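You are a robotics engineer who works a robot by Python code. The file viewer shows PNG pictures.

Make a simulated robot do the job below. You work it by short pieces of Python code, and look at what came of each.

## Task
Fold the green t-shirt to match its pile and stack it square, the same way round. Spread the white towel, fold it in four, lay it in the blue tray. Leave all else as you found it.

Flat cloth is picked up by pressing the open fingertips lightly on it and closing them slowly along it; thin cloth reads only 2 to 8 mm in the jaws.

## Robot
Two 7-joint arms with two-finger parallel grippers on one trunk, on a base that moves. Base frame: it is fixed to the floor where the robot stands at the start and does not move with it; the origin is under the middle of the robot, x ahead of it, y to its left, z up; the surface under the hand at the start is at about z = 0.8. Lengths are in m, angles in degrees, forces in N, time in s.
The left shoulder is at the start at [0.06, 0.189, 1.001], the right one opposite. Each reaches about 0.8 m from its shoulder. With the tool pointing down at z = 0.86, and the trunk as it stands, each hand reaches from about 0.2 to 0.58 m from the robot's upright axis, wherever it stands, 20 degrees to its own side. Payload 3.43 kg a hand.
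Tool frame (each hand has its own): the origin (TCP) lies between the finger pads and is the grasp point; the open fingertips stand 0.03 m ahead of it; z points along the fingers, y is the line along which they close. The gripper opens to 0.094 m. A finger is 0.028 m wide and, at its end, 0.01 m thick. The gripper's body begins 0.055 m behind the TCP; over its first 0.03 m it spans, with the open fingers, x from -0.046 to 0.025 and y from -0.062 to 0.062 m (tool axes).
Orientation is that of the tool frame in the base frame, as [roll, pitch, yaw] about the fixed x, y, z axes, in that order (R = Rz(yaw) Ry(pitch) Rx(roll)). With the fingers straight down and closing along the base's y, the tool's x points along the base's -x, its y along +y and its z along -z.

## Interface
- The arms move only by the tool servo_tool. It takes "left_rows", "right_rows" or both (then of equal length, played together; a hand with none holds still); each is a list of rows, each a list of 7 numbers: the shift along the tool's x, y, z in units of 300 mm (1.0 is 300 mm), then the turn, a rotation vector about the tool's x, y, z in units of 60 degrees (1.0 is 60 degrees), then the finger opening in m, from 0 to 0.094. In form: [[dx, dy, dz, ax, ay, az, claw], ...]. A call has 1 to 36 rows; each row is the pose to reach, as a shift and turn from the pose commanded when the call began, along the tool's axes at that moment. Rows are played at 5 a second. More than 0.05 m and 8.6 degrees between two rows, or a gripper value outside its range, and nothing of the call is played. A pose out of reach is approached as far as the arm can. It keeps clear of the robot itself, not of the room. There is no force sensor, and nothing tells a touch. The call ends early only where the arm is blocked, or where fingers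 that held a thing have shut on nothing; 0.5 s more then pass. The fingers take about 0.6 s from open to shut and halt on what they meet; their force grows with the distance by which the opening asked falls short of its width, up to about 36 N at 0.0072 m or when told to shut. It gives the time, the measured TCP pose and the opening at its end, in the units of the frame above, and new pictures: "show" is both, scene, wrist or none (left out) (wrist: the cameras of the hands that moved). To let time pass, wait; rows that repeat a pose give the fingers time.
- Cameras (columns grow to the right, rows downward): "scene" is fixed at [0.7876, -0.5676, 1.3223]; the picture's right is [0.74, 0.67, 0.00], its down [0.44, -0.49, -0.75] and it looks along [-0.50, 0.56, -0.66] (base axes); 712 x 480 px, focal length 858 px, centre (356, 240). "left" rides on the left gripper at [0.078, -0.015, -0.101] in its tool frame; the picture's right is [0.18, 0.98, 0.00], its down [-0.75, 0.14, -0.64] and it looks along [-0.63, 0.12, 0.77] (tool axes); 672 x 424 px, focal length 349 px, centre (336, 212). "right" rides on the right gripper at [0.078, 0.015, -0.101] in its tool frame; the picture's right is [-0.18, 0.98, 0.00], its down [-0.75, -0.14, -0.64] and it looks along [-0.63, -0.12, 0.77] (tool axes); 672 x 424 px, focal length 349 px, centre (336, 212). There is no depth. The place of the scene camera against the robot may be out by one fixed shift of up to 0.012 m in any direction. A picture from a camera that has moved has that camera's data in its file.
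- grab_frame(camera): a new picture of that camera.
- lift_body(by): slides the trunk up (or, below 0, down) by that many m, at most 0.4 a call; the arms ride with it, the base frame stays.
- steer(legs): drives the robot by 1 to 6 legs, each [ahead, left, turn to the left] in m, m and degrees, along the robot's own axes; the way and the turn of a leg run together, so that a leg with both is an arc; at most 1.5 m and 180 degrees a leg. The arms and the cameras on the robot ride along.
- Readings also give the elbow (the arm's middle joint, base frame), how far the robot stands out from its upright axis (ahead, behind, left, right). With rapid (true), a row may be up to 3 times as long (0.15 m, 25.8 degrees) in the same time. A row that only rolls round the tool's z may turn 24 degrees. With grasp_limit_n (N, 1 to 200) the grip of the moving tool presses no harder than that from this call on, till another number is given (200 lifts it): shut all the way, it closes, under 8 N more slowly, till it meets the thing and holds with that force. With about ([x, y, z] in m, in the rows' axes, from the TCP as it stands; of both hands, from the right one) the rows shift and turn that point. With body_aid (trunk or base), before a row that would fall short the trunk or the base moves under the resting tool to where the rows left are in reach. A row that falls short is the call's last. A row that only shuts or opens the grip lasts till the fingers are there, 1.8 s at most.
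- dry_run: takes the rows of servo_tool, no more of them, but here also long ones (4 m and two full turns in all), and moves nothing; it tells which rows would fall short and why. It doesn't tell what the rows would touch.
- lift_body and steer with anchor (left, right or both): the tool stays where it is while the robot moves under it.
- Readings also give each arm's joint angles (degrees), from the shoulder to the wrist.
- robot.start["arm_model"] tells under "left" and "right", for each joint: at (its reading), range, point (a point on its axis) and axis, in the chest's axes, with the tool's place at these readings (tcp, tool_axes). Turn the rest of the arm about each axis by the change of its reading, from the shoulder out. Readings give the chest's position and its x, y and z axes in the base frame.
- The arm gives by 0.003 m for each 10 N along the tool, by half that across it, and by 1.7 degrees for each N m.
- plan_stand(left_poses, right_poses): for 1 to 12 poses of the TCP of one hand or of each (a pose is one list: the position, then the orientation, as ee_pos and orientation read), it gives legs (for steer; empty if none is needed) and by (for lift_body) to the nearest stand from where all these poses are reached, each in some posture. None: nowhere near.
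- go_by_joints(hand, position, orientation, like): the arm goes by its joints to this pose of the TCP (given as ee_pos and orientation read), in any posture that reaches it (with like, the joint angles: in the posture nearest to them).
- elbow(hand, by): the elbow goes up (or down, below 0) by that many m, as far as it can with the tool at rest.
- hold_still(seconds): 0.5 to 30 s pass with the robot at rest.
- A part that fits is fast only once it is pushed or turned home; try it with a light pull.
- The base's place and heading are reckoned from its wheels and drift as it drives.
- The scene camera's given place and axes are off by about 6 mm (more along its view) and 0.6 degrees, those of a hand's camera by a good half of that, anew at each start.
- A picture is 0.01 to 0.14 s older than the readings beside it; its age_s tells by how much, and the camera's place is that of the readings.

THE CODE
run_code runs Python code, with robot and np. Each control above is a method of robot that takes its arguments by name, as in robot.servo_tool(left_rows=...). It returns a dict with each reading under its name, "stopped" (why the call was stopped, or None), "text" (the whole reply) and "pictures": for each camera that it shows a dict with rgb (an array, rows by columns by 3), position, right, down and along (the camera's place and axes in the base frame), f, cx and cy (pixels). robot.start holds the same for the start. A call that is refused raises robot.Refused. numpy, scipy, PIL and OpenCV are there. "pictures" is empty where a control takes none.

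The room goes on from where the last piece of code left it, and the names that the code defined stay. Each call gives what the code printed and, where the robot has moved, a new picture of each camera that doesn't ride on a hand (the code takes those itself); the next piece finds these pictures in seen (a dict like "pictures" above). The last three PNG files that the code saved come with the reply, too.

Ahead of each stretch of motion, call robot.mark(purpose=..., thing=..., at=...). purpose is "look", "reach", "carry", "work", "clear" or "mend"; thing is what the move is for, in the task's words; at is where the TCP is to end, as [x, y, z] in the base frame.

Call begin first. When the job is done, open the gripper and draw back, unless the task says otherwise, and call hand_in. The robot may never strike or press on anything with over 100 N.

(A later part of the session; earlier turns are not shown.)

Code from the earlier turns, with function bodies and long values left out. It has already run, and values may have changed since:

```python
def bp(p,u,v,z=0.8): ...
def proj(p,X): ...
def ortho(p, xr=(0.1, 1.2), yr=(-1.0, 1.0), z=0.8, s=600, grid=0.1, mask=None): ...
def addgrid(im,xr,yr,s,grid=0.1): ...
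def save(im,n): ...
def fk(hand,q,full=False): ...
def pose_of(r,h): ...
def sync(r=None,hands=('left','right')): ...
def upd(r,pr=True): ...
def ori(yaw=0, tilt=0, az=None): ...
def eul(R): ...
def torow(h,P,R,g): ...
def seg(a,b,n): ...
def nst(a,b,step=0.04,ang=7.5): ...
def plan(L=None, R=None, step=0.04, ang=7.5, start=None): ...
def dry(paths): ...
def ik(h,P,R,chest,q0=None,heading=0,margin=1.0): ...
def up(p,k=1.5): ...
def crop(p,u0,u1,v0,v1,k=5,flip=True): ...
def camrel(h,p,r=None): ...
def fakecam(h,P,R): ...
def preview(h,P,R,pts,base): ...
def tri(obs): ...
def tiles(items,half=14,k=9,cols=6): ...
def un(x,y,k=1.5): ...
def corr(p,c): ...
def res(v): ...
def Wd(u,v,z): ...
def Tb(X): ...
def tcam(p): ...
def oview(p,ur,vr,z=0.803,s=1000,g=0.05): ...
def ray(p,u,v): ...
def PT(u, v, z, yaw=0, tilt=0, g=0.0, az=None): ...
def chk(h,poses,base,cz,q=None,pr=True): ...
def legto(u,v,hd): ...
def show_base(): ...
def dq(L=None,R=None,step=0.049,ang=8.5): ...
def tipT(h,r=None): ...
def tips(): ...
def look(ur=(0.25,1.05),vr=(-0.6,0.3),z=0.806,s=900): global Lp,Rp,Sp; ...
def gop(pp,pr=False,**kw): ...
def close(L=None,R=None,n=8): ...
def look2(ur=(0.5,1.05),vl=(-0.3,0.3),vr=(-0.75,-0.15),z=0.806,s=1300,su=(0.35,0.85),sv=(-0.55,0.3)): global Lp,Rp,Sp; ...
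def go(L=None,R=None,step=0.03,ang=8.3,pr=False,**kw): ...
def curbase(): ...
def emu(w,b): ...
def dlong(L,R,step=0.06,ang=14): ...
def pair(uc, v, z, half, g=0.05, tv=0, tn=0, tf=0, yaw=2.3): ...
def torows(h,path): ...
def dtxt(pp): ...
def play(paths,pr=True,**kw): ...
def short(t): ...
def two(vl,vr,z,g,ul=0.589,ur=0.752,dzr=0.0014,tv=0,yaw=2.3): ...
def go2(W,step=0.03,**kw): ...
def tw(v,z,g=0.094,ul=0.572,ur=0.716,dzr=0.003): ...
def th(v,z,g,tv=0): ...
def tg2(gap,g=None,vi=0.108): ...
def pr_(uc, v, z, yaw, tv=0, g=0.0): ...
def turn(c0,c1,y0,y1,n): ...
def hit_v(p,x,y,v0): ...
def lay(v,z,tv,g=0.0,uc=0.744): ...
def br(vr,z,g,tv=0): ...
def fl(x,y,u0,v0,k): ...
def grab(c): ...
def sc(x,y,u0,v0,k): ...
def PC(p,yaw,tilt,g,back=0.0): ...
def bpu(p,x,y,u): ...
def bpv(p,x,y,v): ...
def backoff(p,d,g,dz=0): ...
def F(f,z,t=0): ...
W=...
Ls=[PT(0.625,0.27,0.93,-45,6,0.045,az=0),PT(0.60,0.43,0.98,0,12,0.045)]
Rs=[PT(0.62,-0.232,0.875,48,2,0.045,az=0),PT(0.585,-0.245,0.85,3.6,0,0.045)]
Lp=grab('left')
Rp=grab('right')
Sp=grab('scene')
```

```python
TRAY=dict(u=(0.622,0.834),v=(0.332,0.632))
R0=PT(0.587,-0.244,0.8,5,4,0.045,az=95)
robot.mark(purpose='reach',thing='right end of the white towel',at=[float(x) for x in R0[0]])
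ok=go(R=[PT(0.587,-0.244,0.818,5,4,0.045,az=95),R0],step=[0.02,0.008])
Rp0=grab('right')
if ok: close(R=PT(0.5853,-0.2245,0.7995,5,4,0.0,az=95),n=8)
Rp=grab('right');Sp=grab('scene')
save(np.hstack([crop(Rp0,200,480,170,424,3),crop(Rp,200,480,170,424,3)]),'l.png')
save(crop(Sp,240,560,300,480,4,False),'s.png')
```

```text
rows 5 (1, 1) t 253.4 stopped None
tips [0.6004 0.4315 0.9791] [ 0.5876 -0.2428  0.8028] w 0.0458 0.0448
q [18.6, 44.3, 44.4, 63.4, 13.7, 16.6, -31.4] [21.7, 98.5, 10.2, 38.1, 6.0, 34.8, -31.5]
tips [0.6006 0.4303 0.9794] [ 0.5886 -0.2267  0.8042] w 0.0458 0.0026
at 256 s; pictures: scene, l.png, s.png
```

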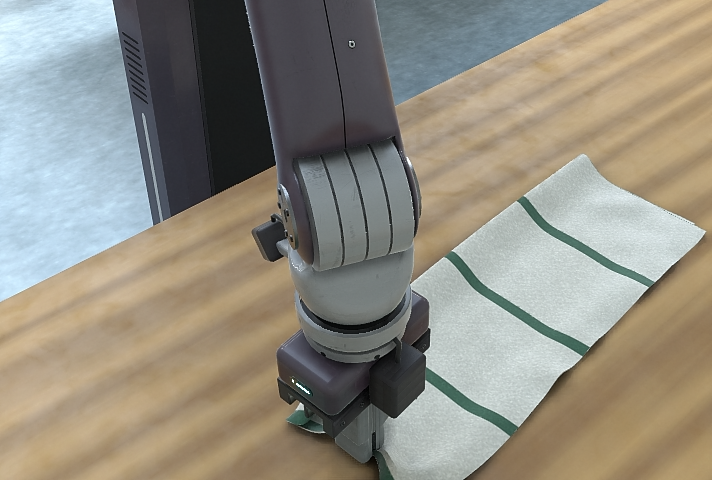

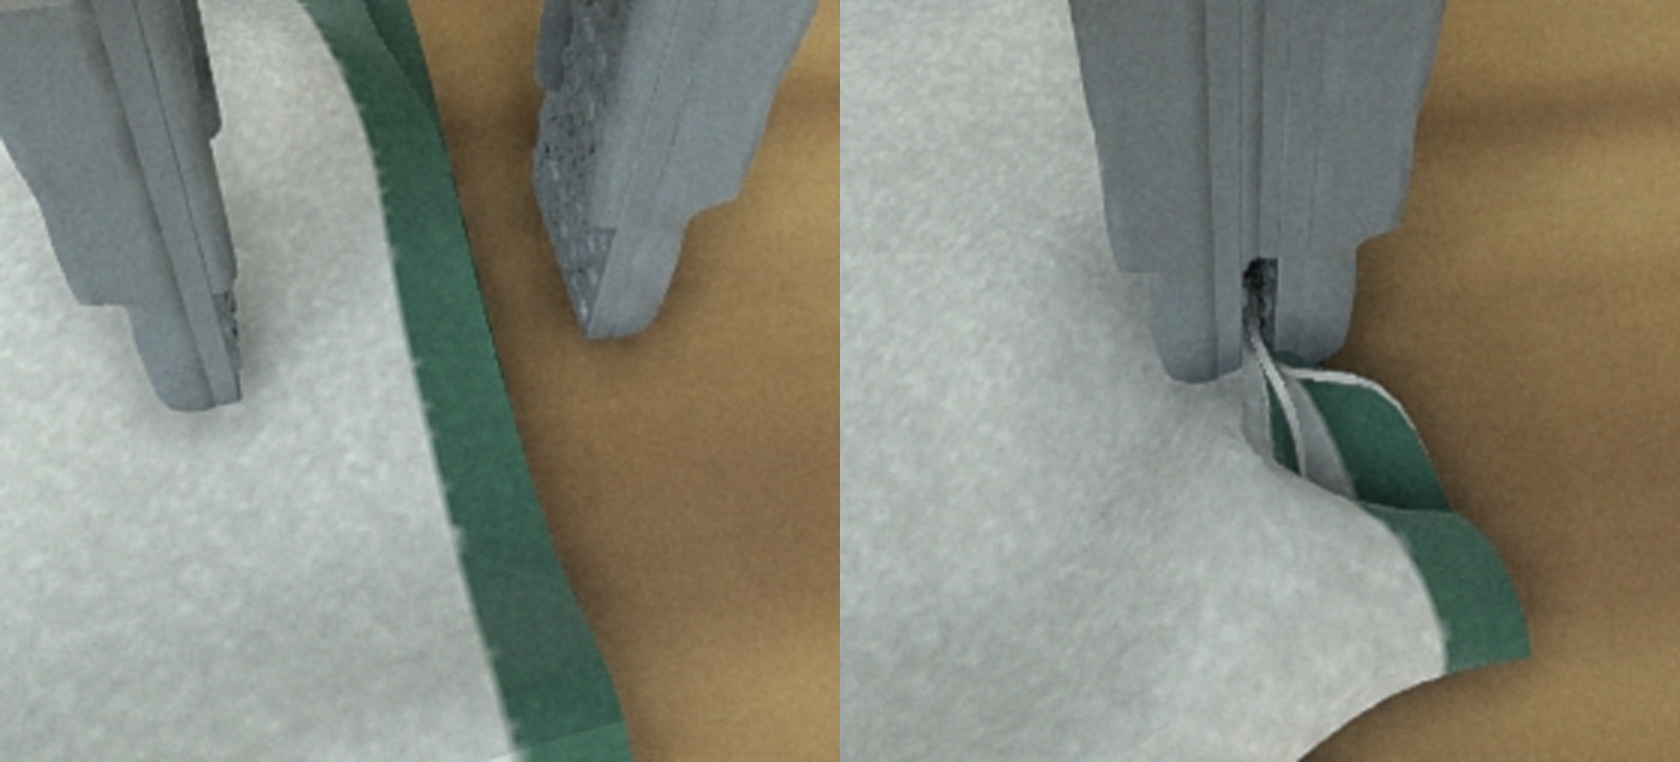

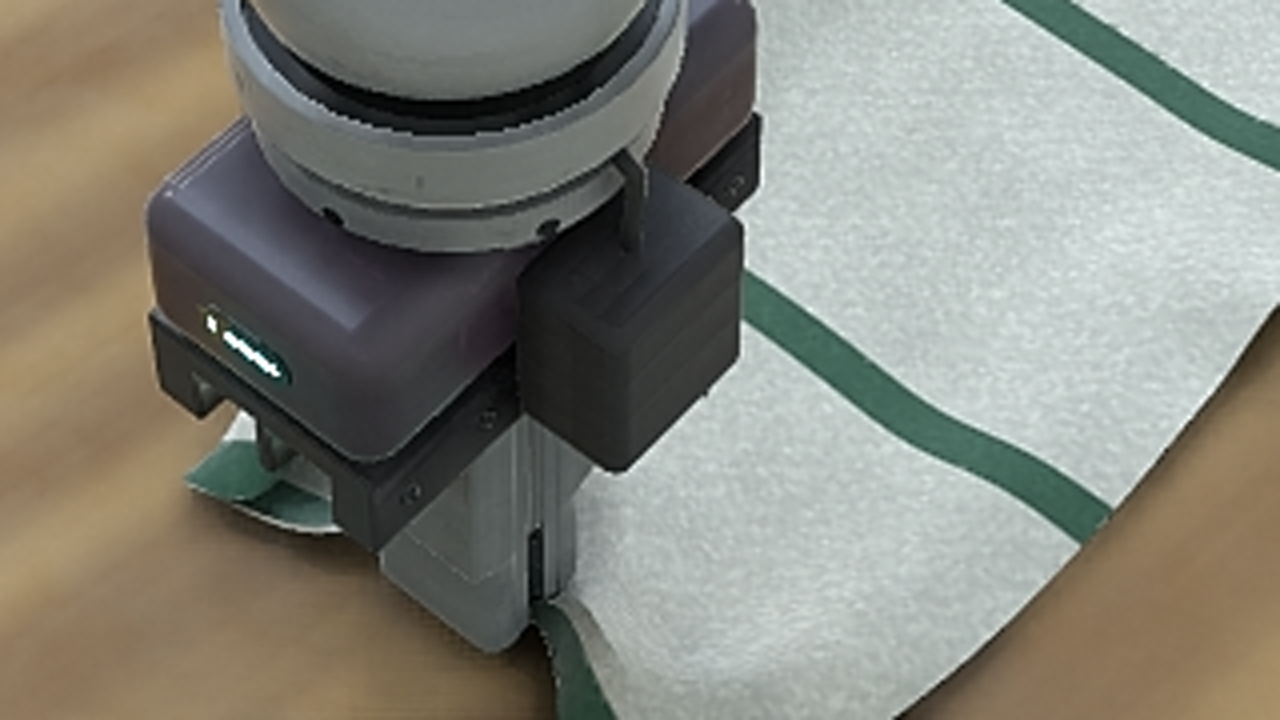

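```python
def G(f,z,t=0,g=0.0):  # along the strip, t>0: fingers lean back toward the trailing cloth
    return PT(0.587+(0.559-0.587)*f,-0.226+(0.158+0.226)*f,z,4,t,g,az=-86)
robot.mark(purpose='work',thing='second fold of the white towel',at=[float(x) for x in G(1,0.825)[0]])
go(R=[G(0.005,0.825,-4),G(0.04,0.865,-4)],step=[0.011,0.018])
Rp=grab('right');Sp=grab('scene')
save(up(Rp,2),'l.png')
save(crop(Sp,240,600,240,480,4,False),'s.png')
```

```text
rows 6 (1, 1) t 257.3 stopped None
tips [0.601  0.4299 0.9795] [ 0.587  -0.2104  0.8639] w 0.0458 0.0026
q [18.6, 43.9, 44.7, 63.7, 13.9, 16.4, -31.7] [18.1, 79.0, 19.4, 55.0, 8.1, 28.1, -29.1]
at 257 s; pictures: scene, l.png, s.png
```

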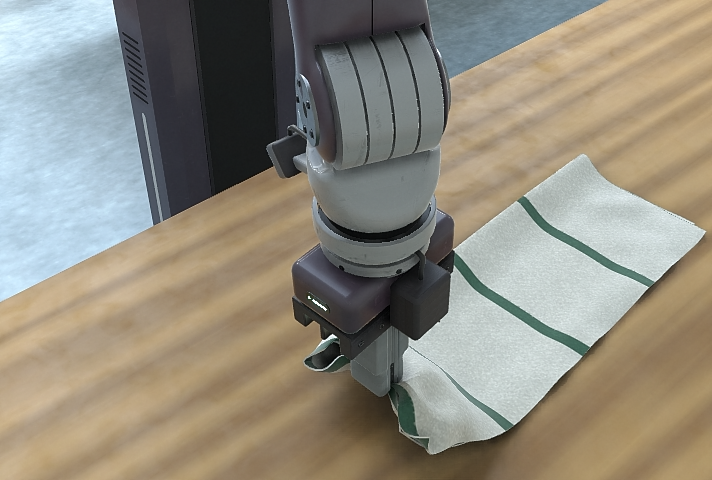

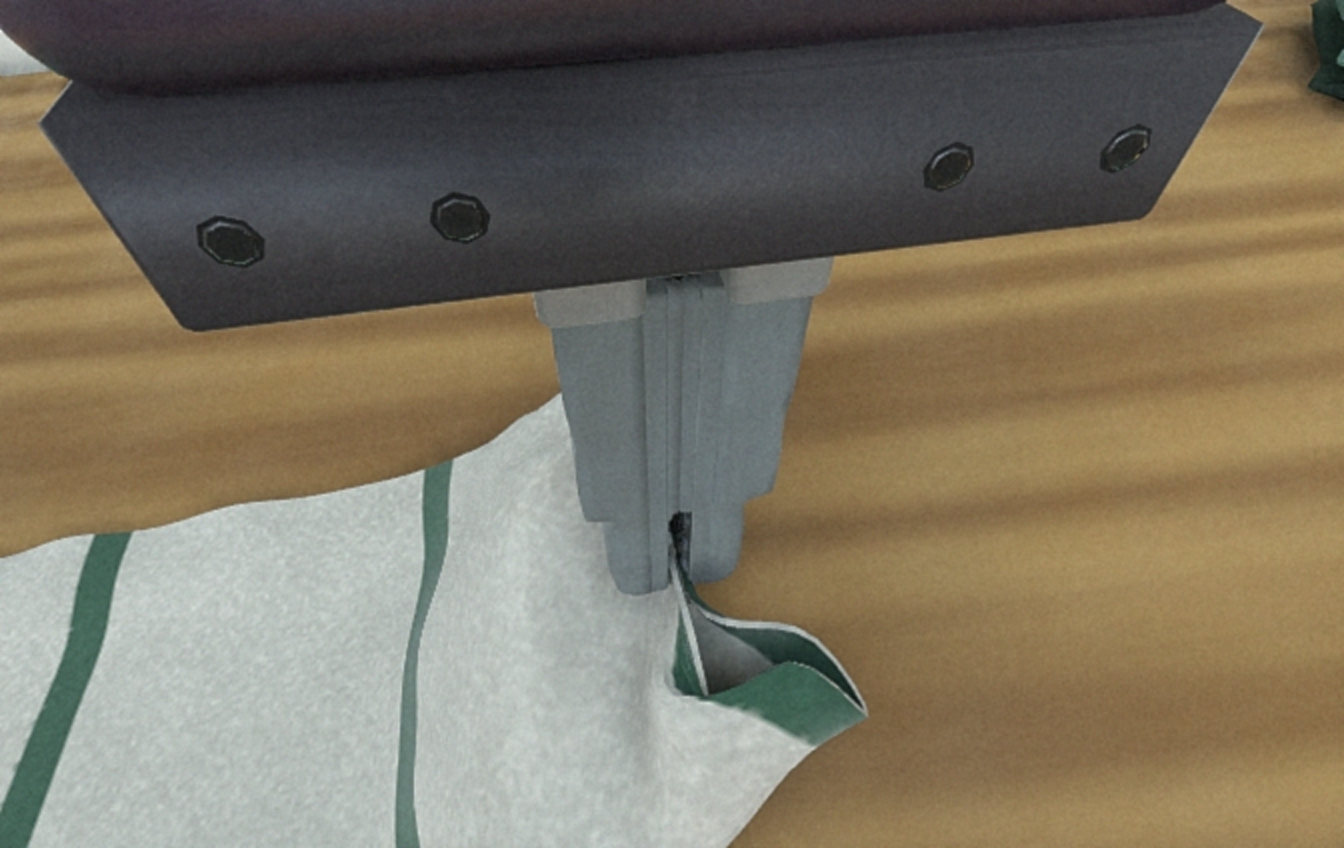

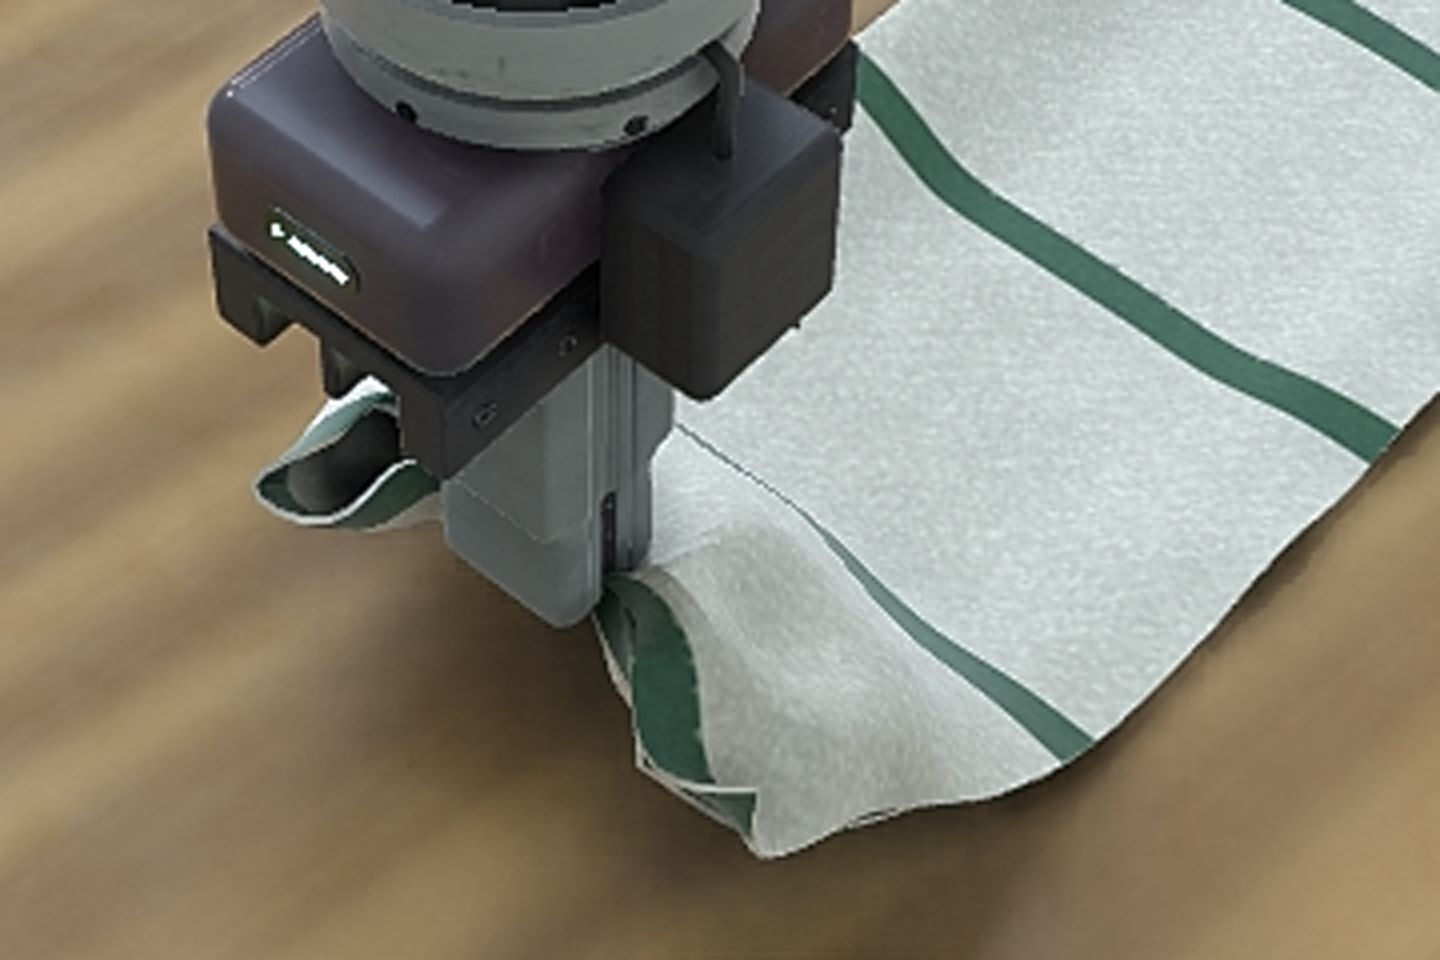

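```python
W=[G(0.13,0.915,0),G(0.3,0.955,5),G(0.5,0.968,12),G(0.7,0.94,20),G(0.87,0.885,28),G(0.97,0.84,33)]
go(R=W,step=[0.028,0.03,0.03,0.03,0.028,0.02])
Rp=grab('right');Sp=grab('scene')
save(up(Rp,2),'l.png')
save(np.hstack([oview(Sp,(0.42,0.70),(-0.1,0.26),0.805,2400),oview(Rp,(0.42,0.70),(-0.1,0.26),0.805,2400)]),'o.png')
```

```text
NOT PLAYED: right hand would fall short: row 16, 17, 18, 19, 20 (row 16: joint 6 at its end (1 is at the shoulder); short by 0.009 m and 1.0 degrees; the last pose is in reach with the trunk moved by -0.1 m; with body_aid the robot looks for a place from which the rows are in reach)
at 257 s; pictures: scene, l.png, o.png
```

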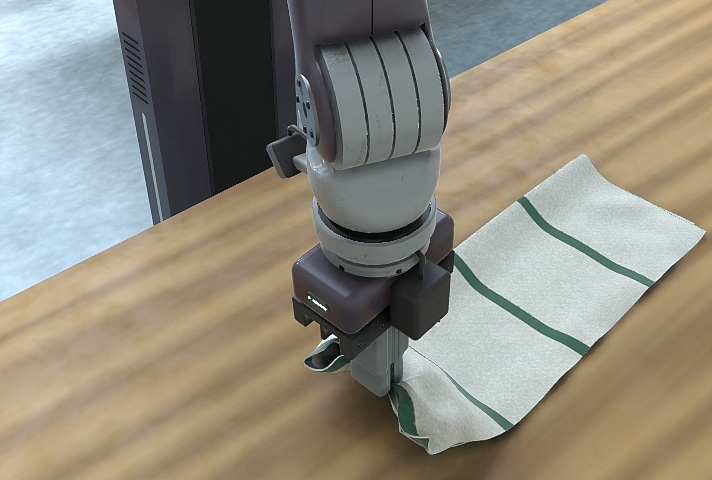

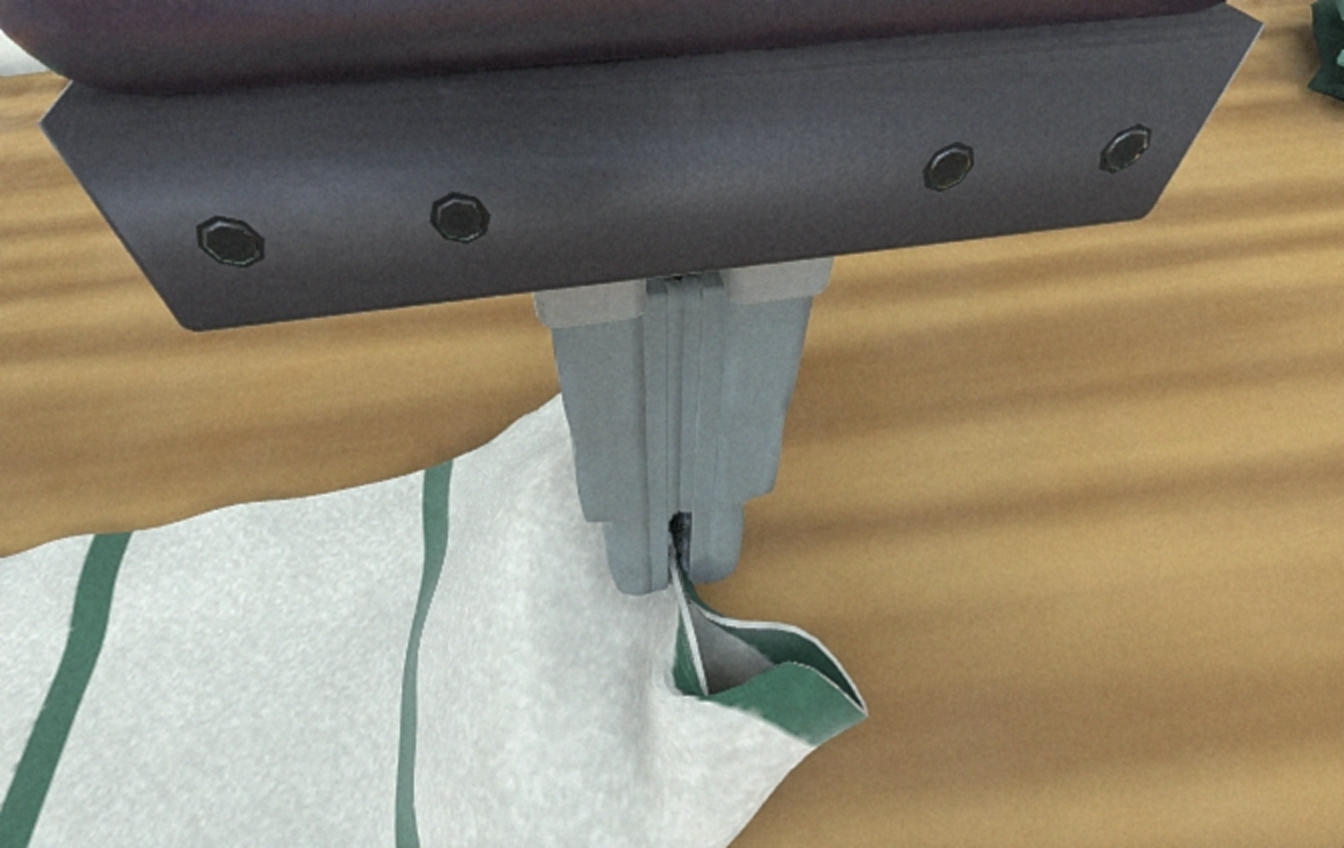

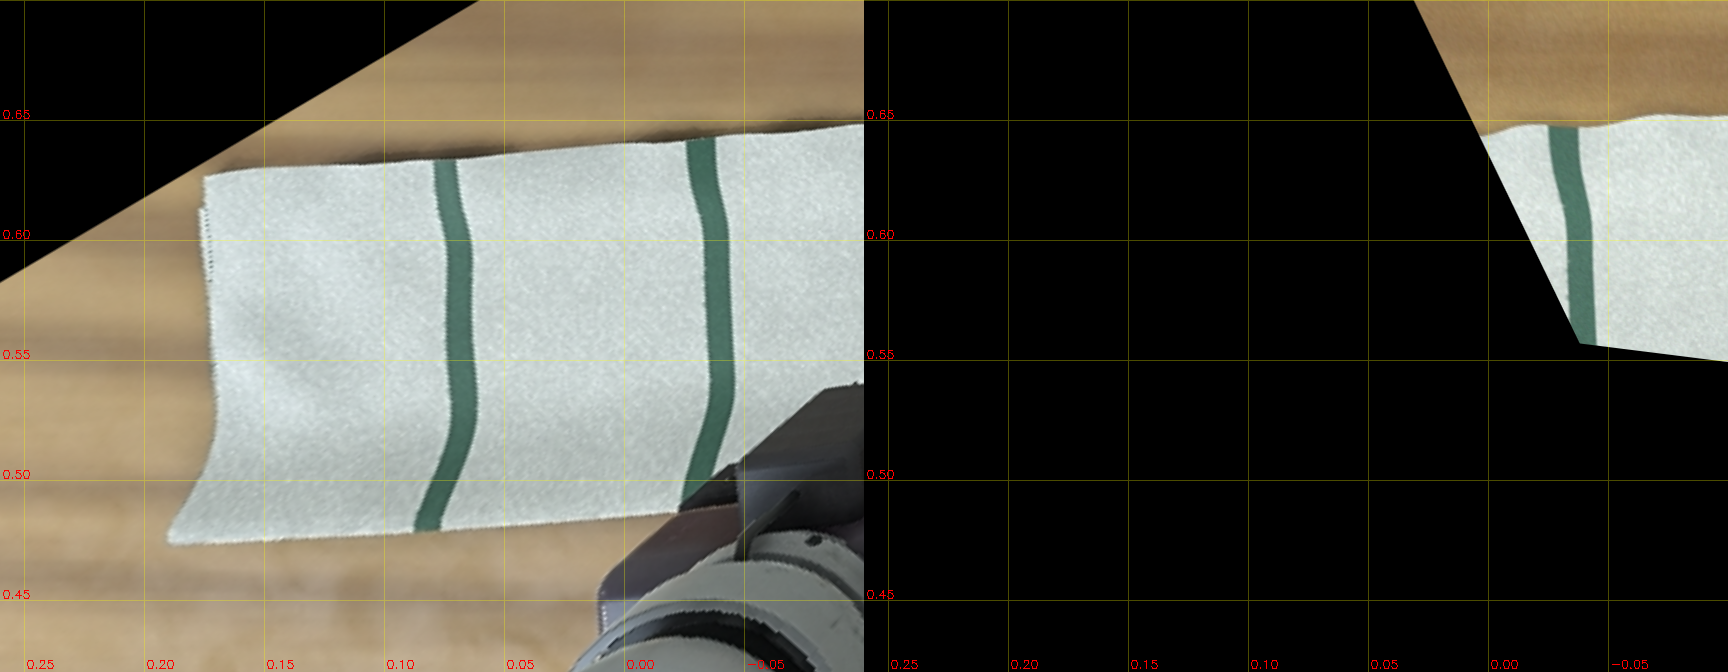

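```python
def G(f,z,t=0,g=0.0,az=-80):
    return PT(0.587+(0.559-0.587)*f,-0.226+(0.158+0.226)*f,z,4,t,g,az=az)
best=None
for t in(24,20,17,14,10):
    W=[G(0.13,0.915,0),G(0.3,0.955,0.15*t),G(0.5,0.968,0.35*t),G(0.7,0.94,0.6*t),G(0.87,0.885,0.85*t),G(0.97,0.84,t)]
    tx=dtxt(plan(R=W+[G(1.01,0.82,t)],step=0.03)); print(t,short(tx))
    if 'every row' in tx: best=t;break
if best:
    go(R=W,step=[0.028,0.03,0.03,0.03,0.028,0.02])
Rp=grab('right');Sp=grab('scene')
save(up(Rp,2),'l.png')
save(np.hstack([oview(Sp,(0.42,0.70),(-0.1,0.26),0.805,2400),oview(Rp,(0.42,0.70),(-0.1,0.26),0.805,2400)]),'o.png')
```

```text
24 right hand : row 18, 19 (row 18: joint 6 at its end ; short by 0.014 m and 1.0 degrees)
20 right hand : row 19 (row 19: the arm would meet the robot's body; short by 0.021 m and 0.0 degrees)
17 right hand : row 19 (row 19: joint 6 at its end ; short by 0.008 m and 0.0 degrees)
14 every row is in reach
rows 20 (1, 1) t 262.4 stopped None
tips [0.6008 0.4308 0.9787] [0.5609 0.1463 0.8378] w 0.0458 0.0026
q [18.6, 43.9, 44.7, 63.8, 13.9, 16.3, -31.6] [-35.2, 95.2, 11.3, 35.8, -17.9, 45.2, 44.9]
at 263 s; pictures: scene, l.png, o.png
```

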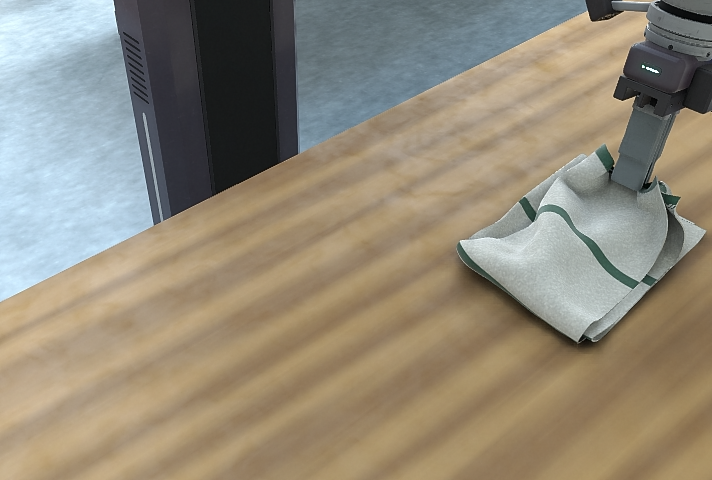

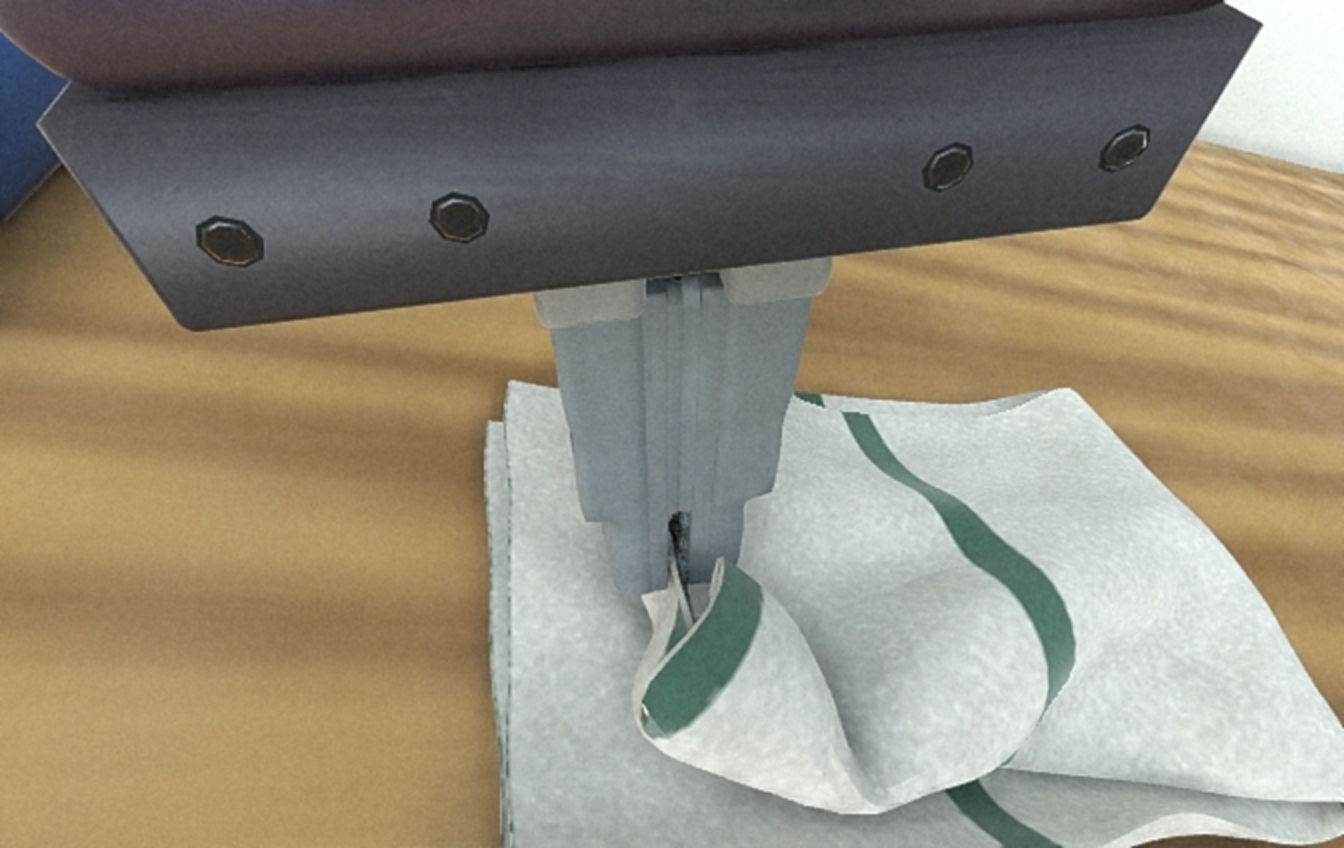

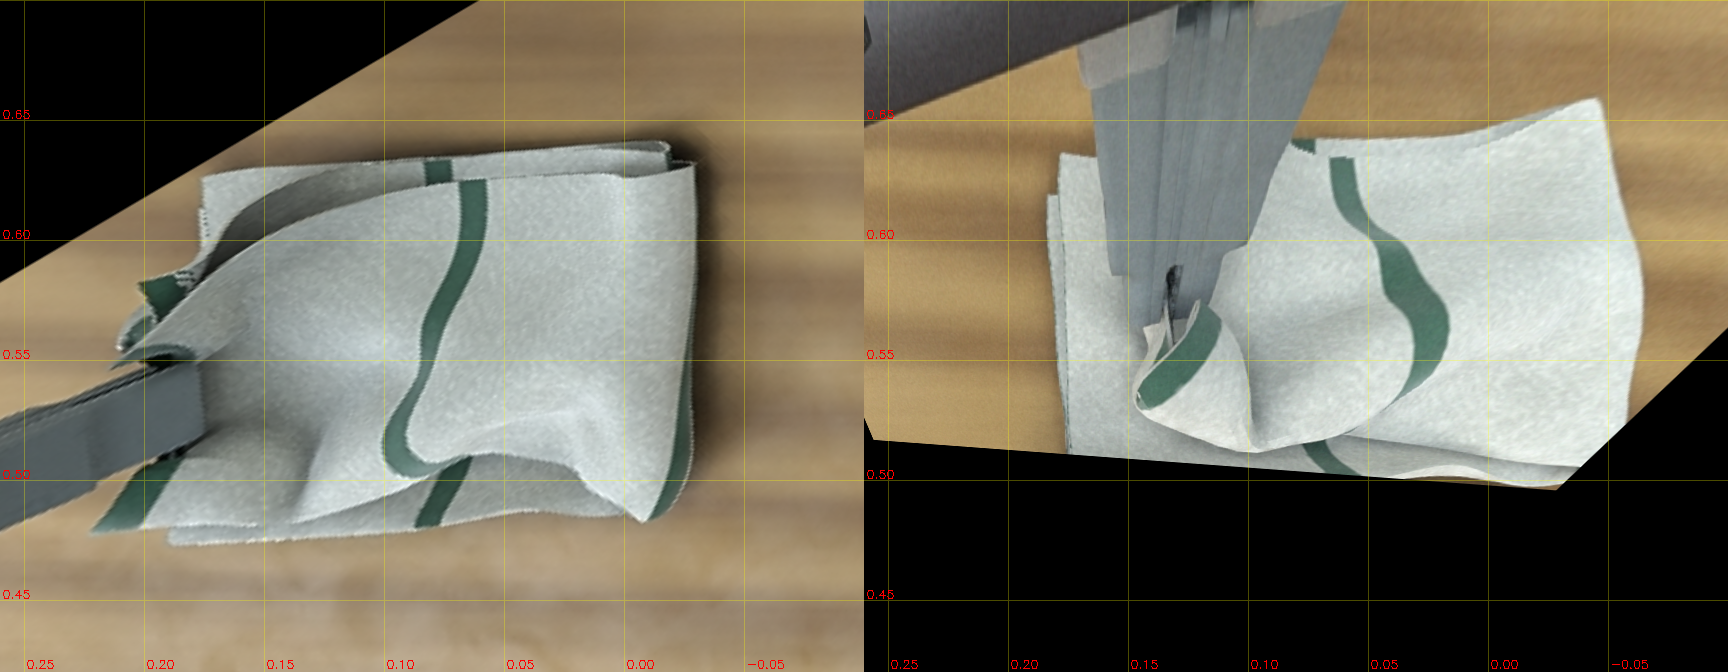

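```python
save(crop(Sp,440,712,120,360,5,False),'s.png')
Lp=grab('left'); save(up(Lp,1.5),'l.png')
```

```text
at 263 s; pictures: s.png, l.png
```

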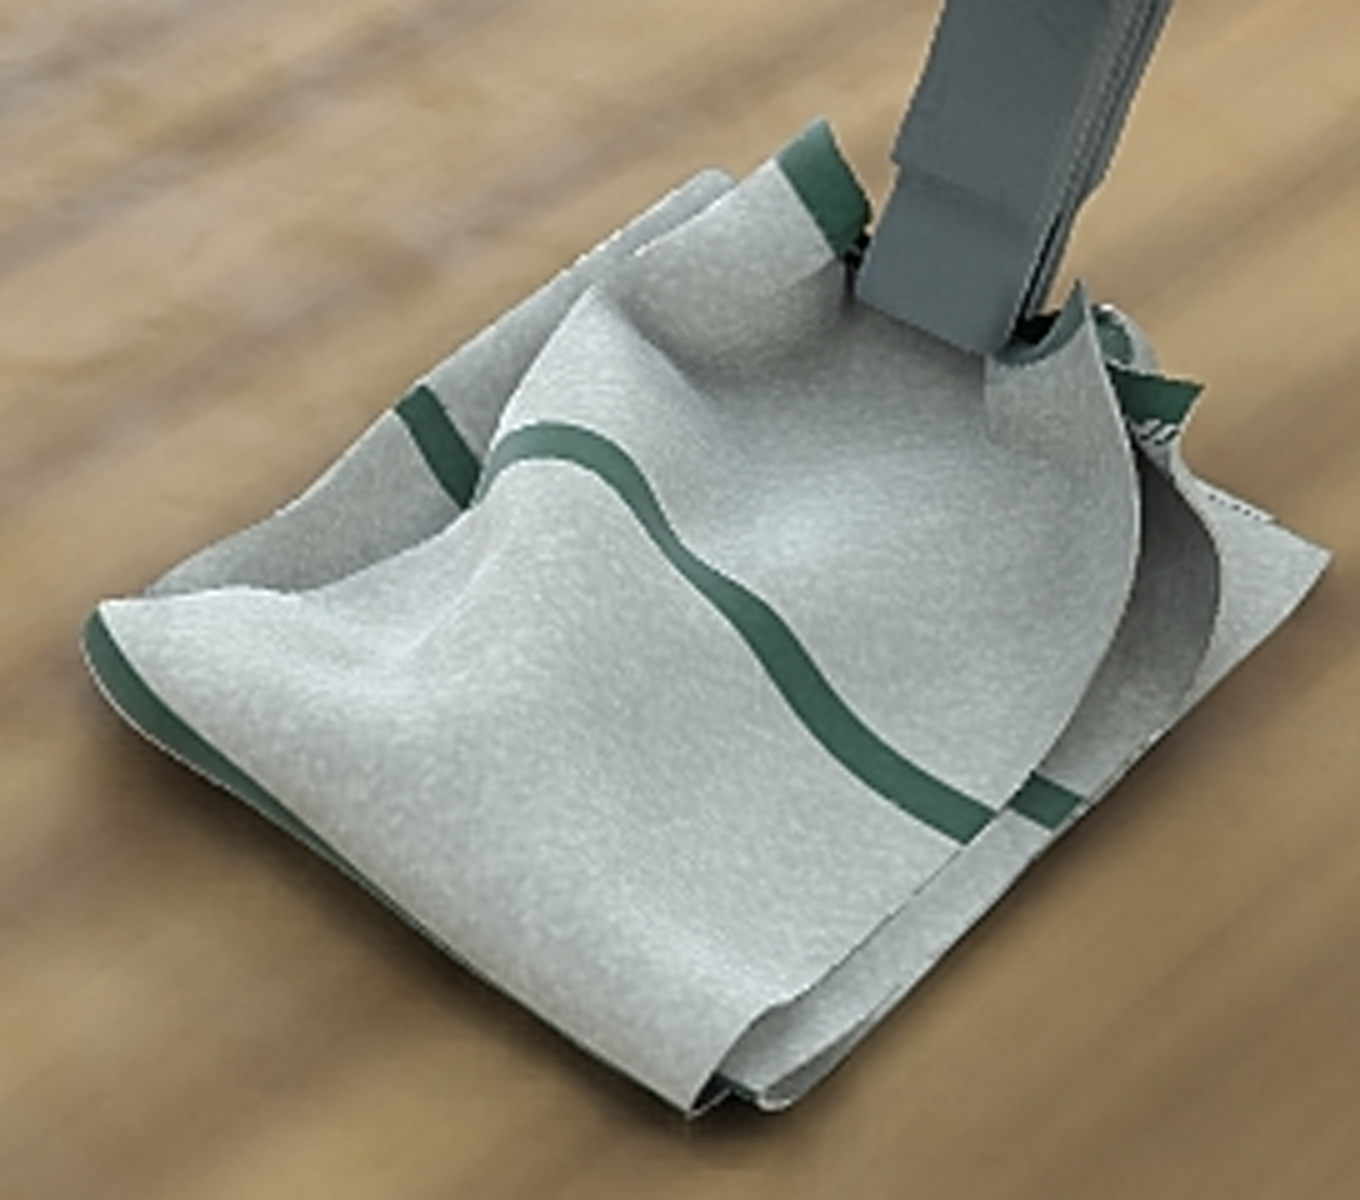

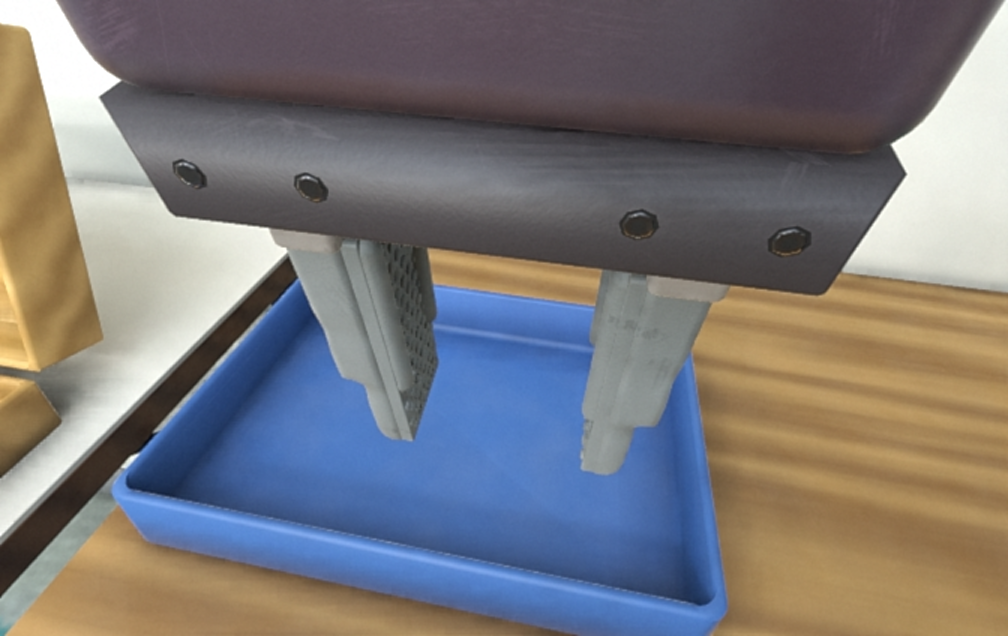

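```python
ok=go(R=[G(1.0,0.826,13),G(1.02,0.819,12)],step=0.008)
Rp0=grab('right');Sp0=grab('scene')
save(up(Rp0,1.5),'l.png');save(crop(Sp0,440,712,120,360,4,False),'s.png')
```

```text
rows 5 (1, 1) t 263.9 stopped None
tips [0.6005 0.4307 0.9789] [0.5591 0.1658 0.8173] w 0.0458 0.0026
q [18.6, 44.0, 44.7, 63.8, 13.8, 16.3, -31.6] [-36.4, 106.5, 3.5, 26.5, -14.3, 49.8, 42.6]
at 264 s; pictures: scene, l.png, s.png
```

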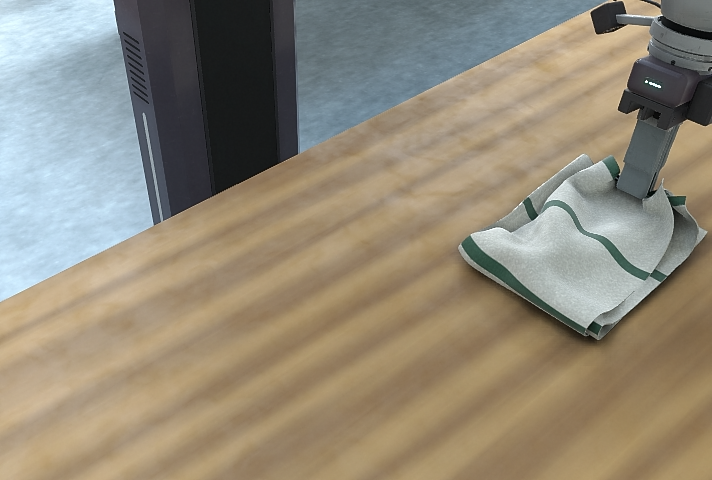

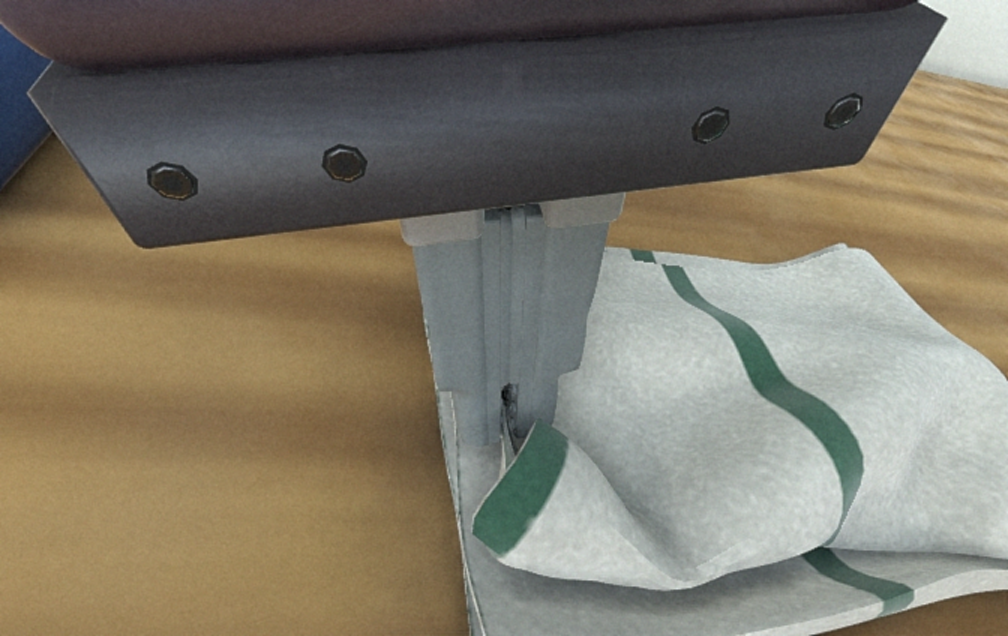

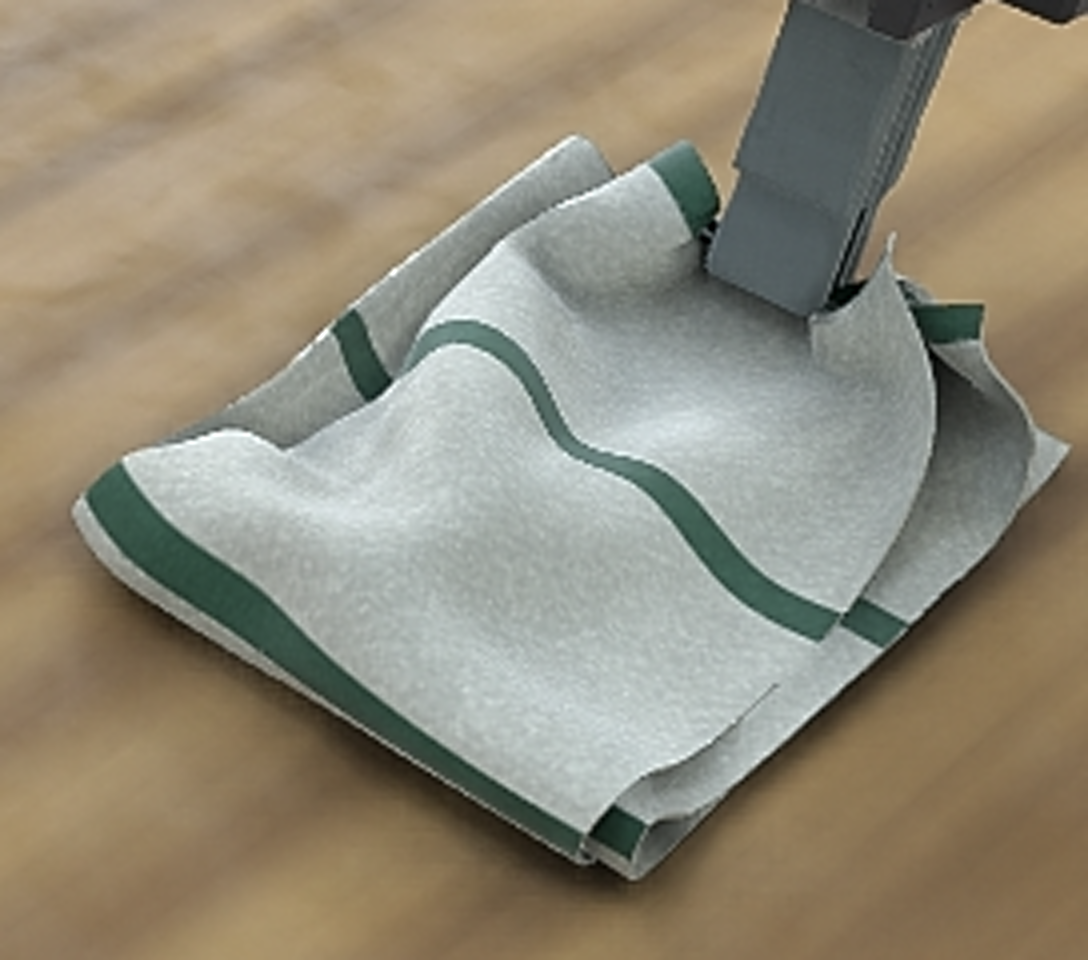

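```python
W=[G(1.05,0.821,9,0.028),G(1.07,0.823,6,0.04),G(1.09,0.835,3,0.04),G(1.08,0.875,0,0.04)]
robot.mark(purpose='clear',thing='white towel, folded in four',at=[float(x) for x in W[-1][0]])
go(R=W,step=[0.005,0.006,0.008,0.02])
Rp=grab('right');Sp=grab('scene')
save(up(Rp,1.5),'l.png');save(crop(Sp,440,712,120,360,4,False),'s.png')
save(np.hstack([oview(Sp,(0.42,0.70),(-0.1,0.26),0.805,2400),oview(Rp,(0.42,0.70),(-0.1,0.26),0.805,2400)]),'o.png')
```

```text
rows 10 (1, 1) t 266.4 stopped None
tips [0.6007 0.4307 0.9787] [0.5568 0.1883 0.873 ] w 0.0458 0.0396
q [18.6, 43.9, 44.7, 63.8, 13.9, 16.3, -31.6] [-33.7, 82.7, 17.3, 45.1, -0.4, 34.9, 30.2]
at 266 s; pictures: scene, l.png, s.png, o.png
```

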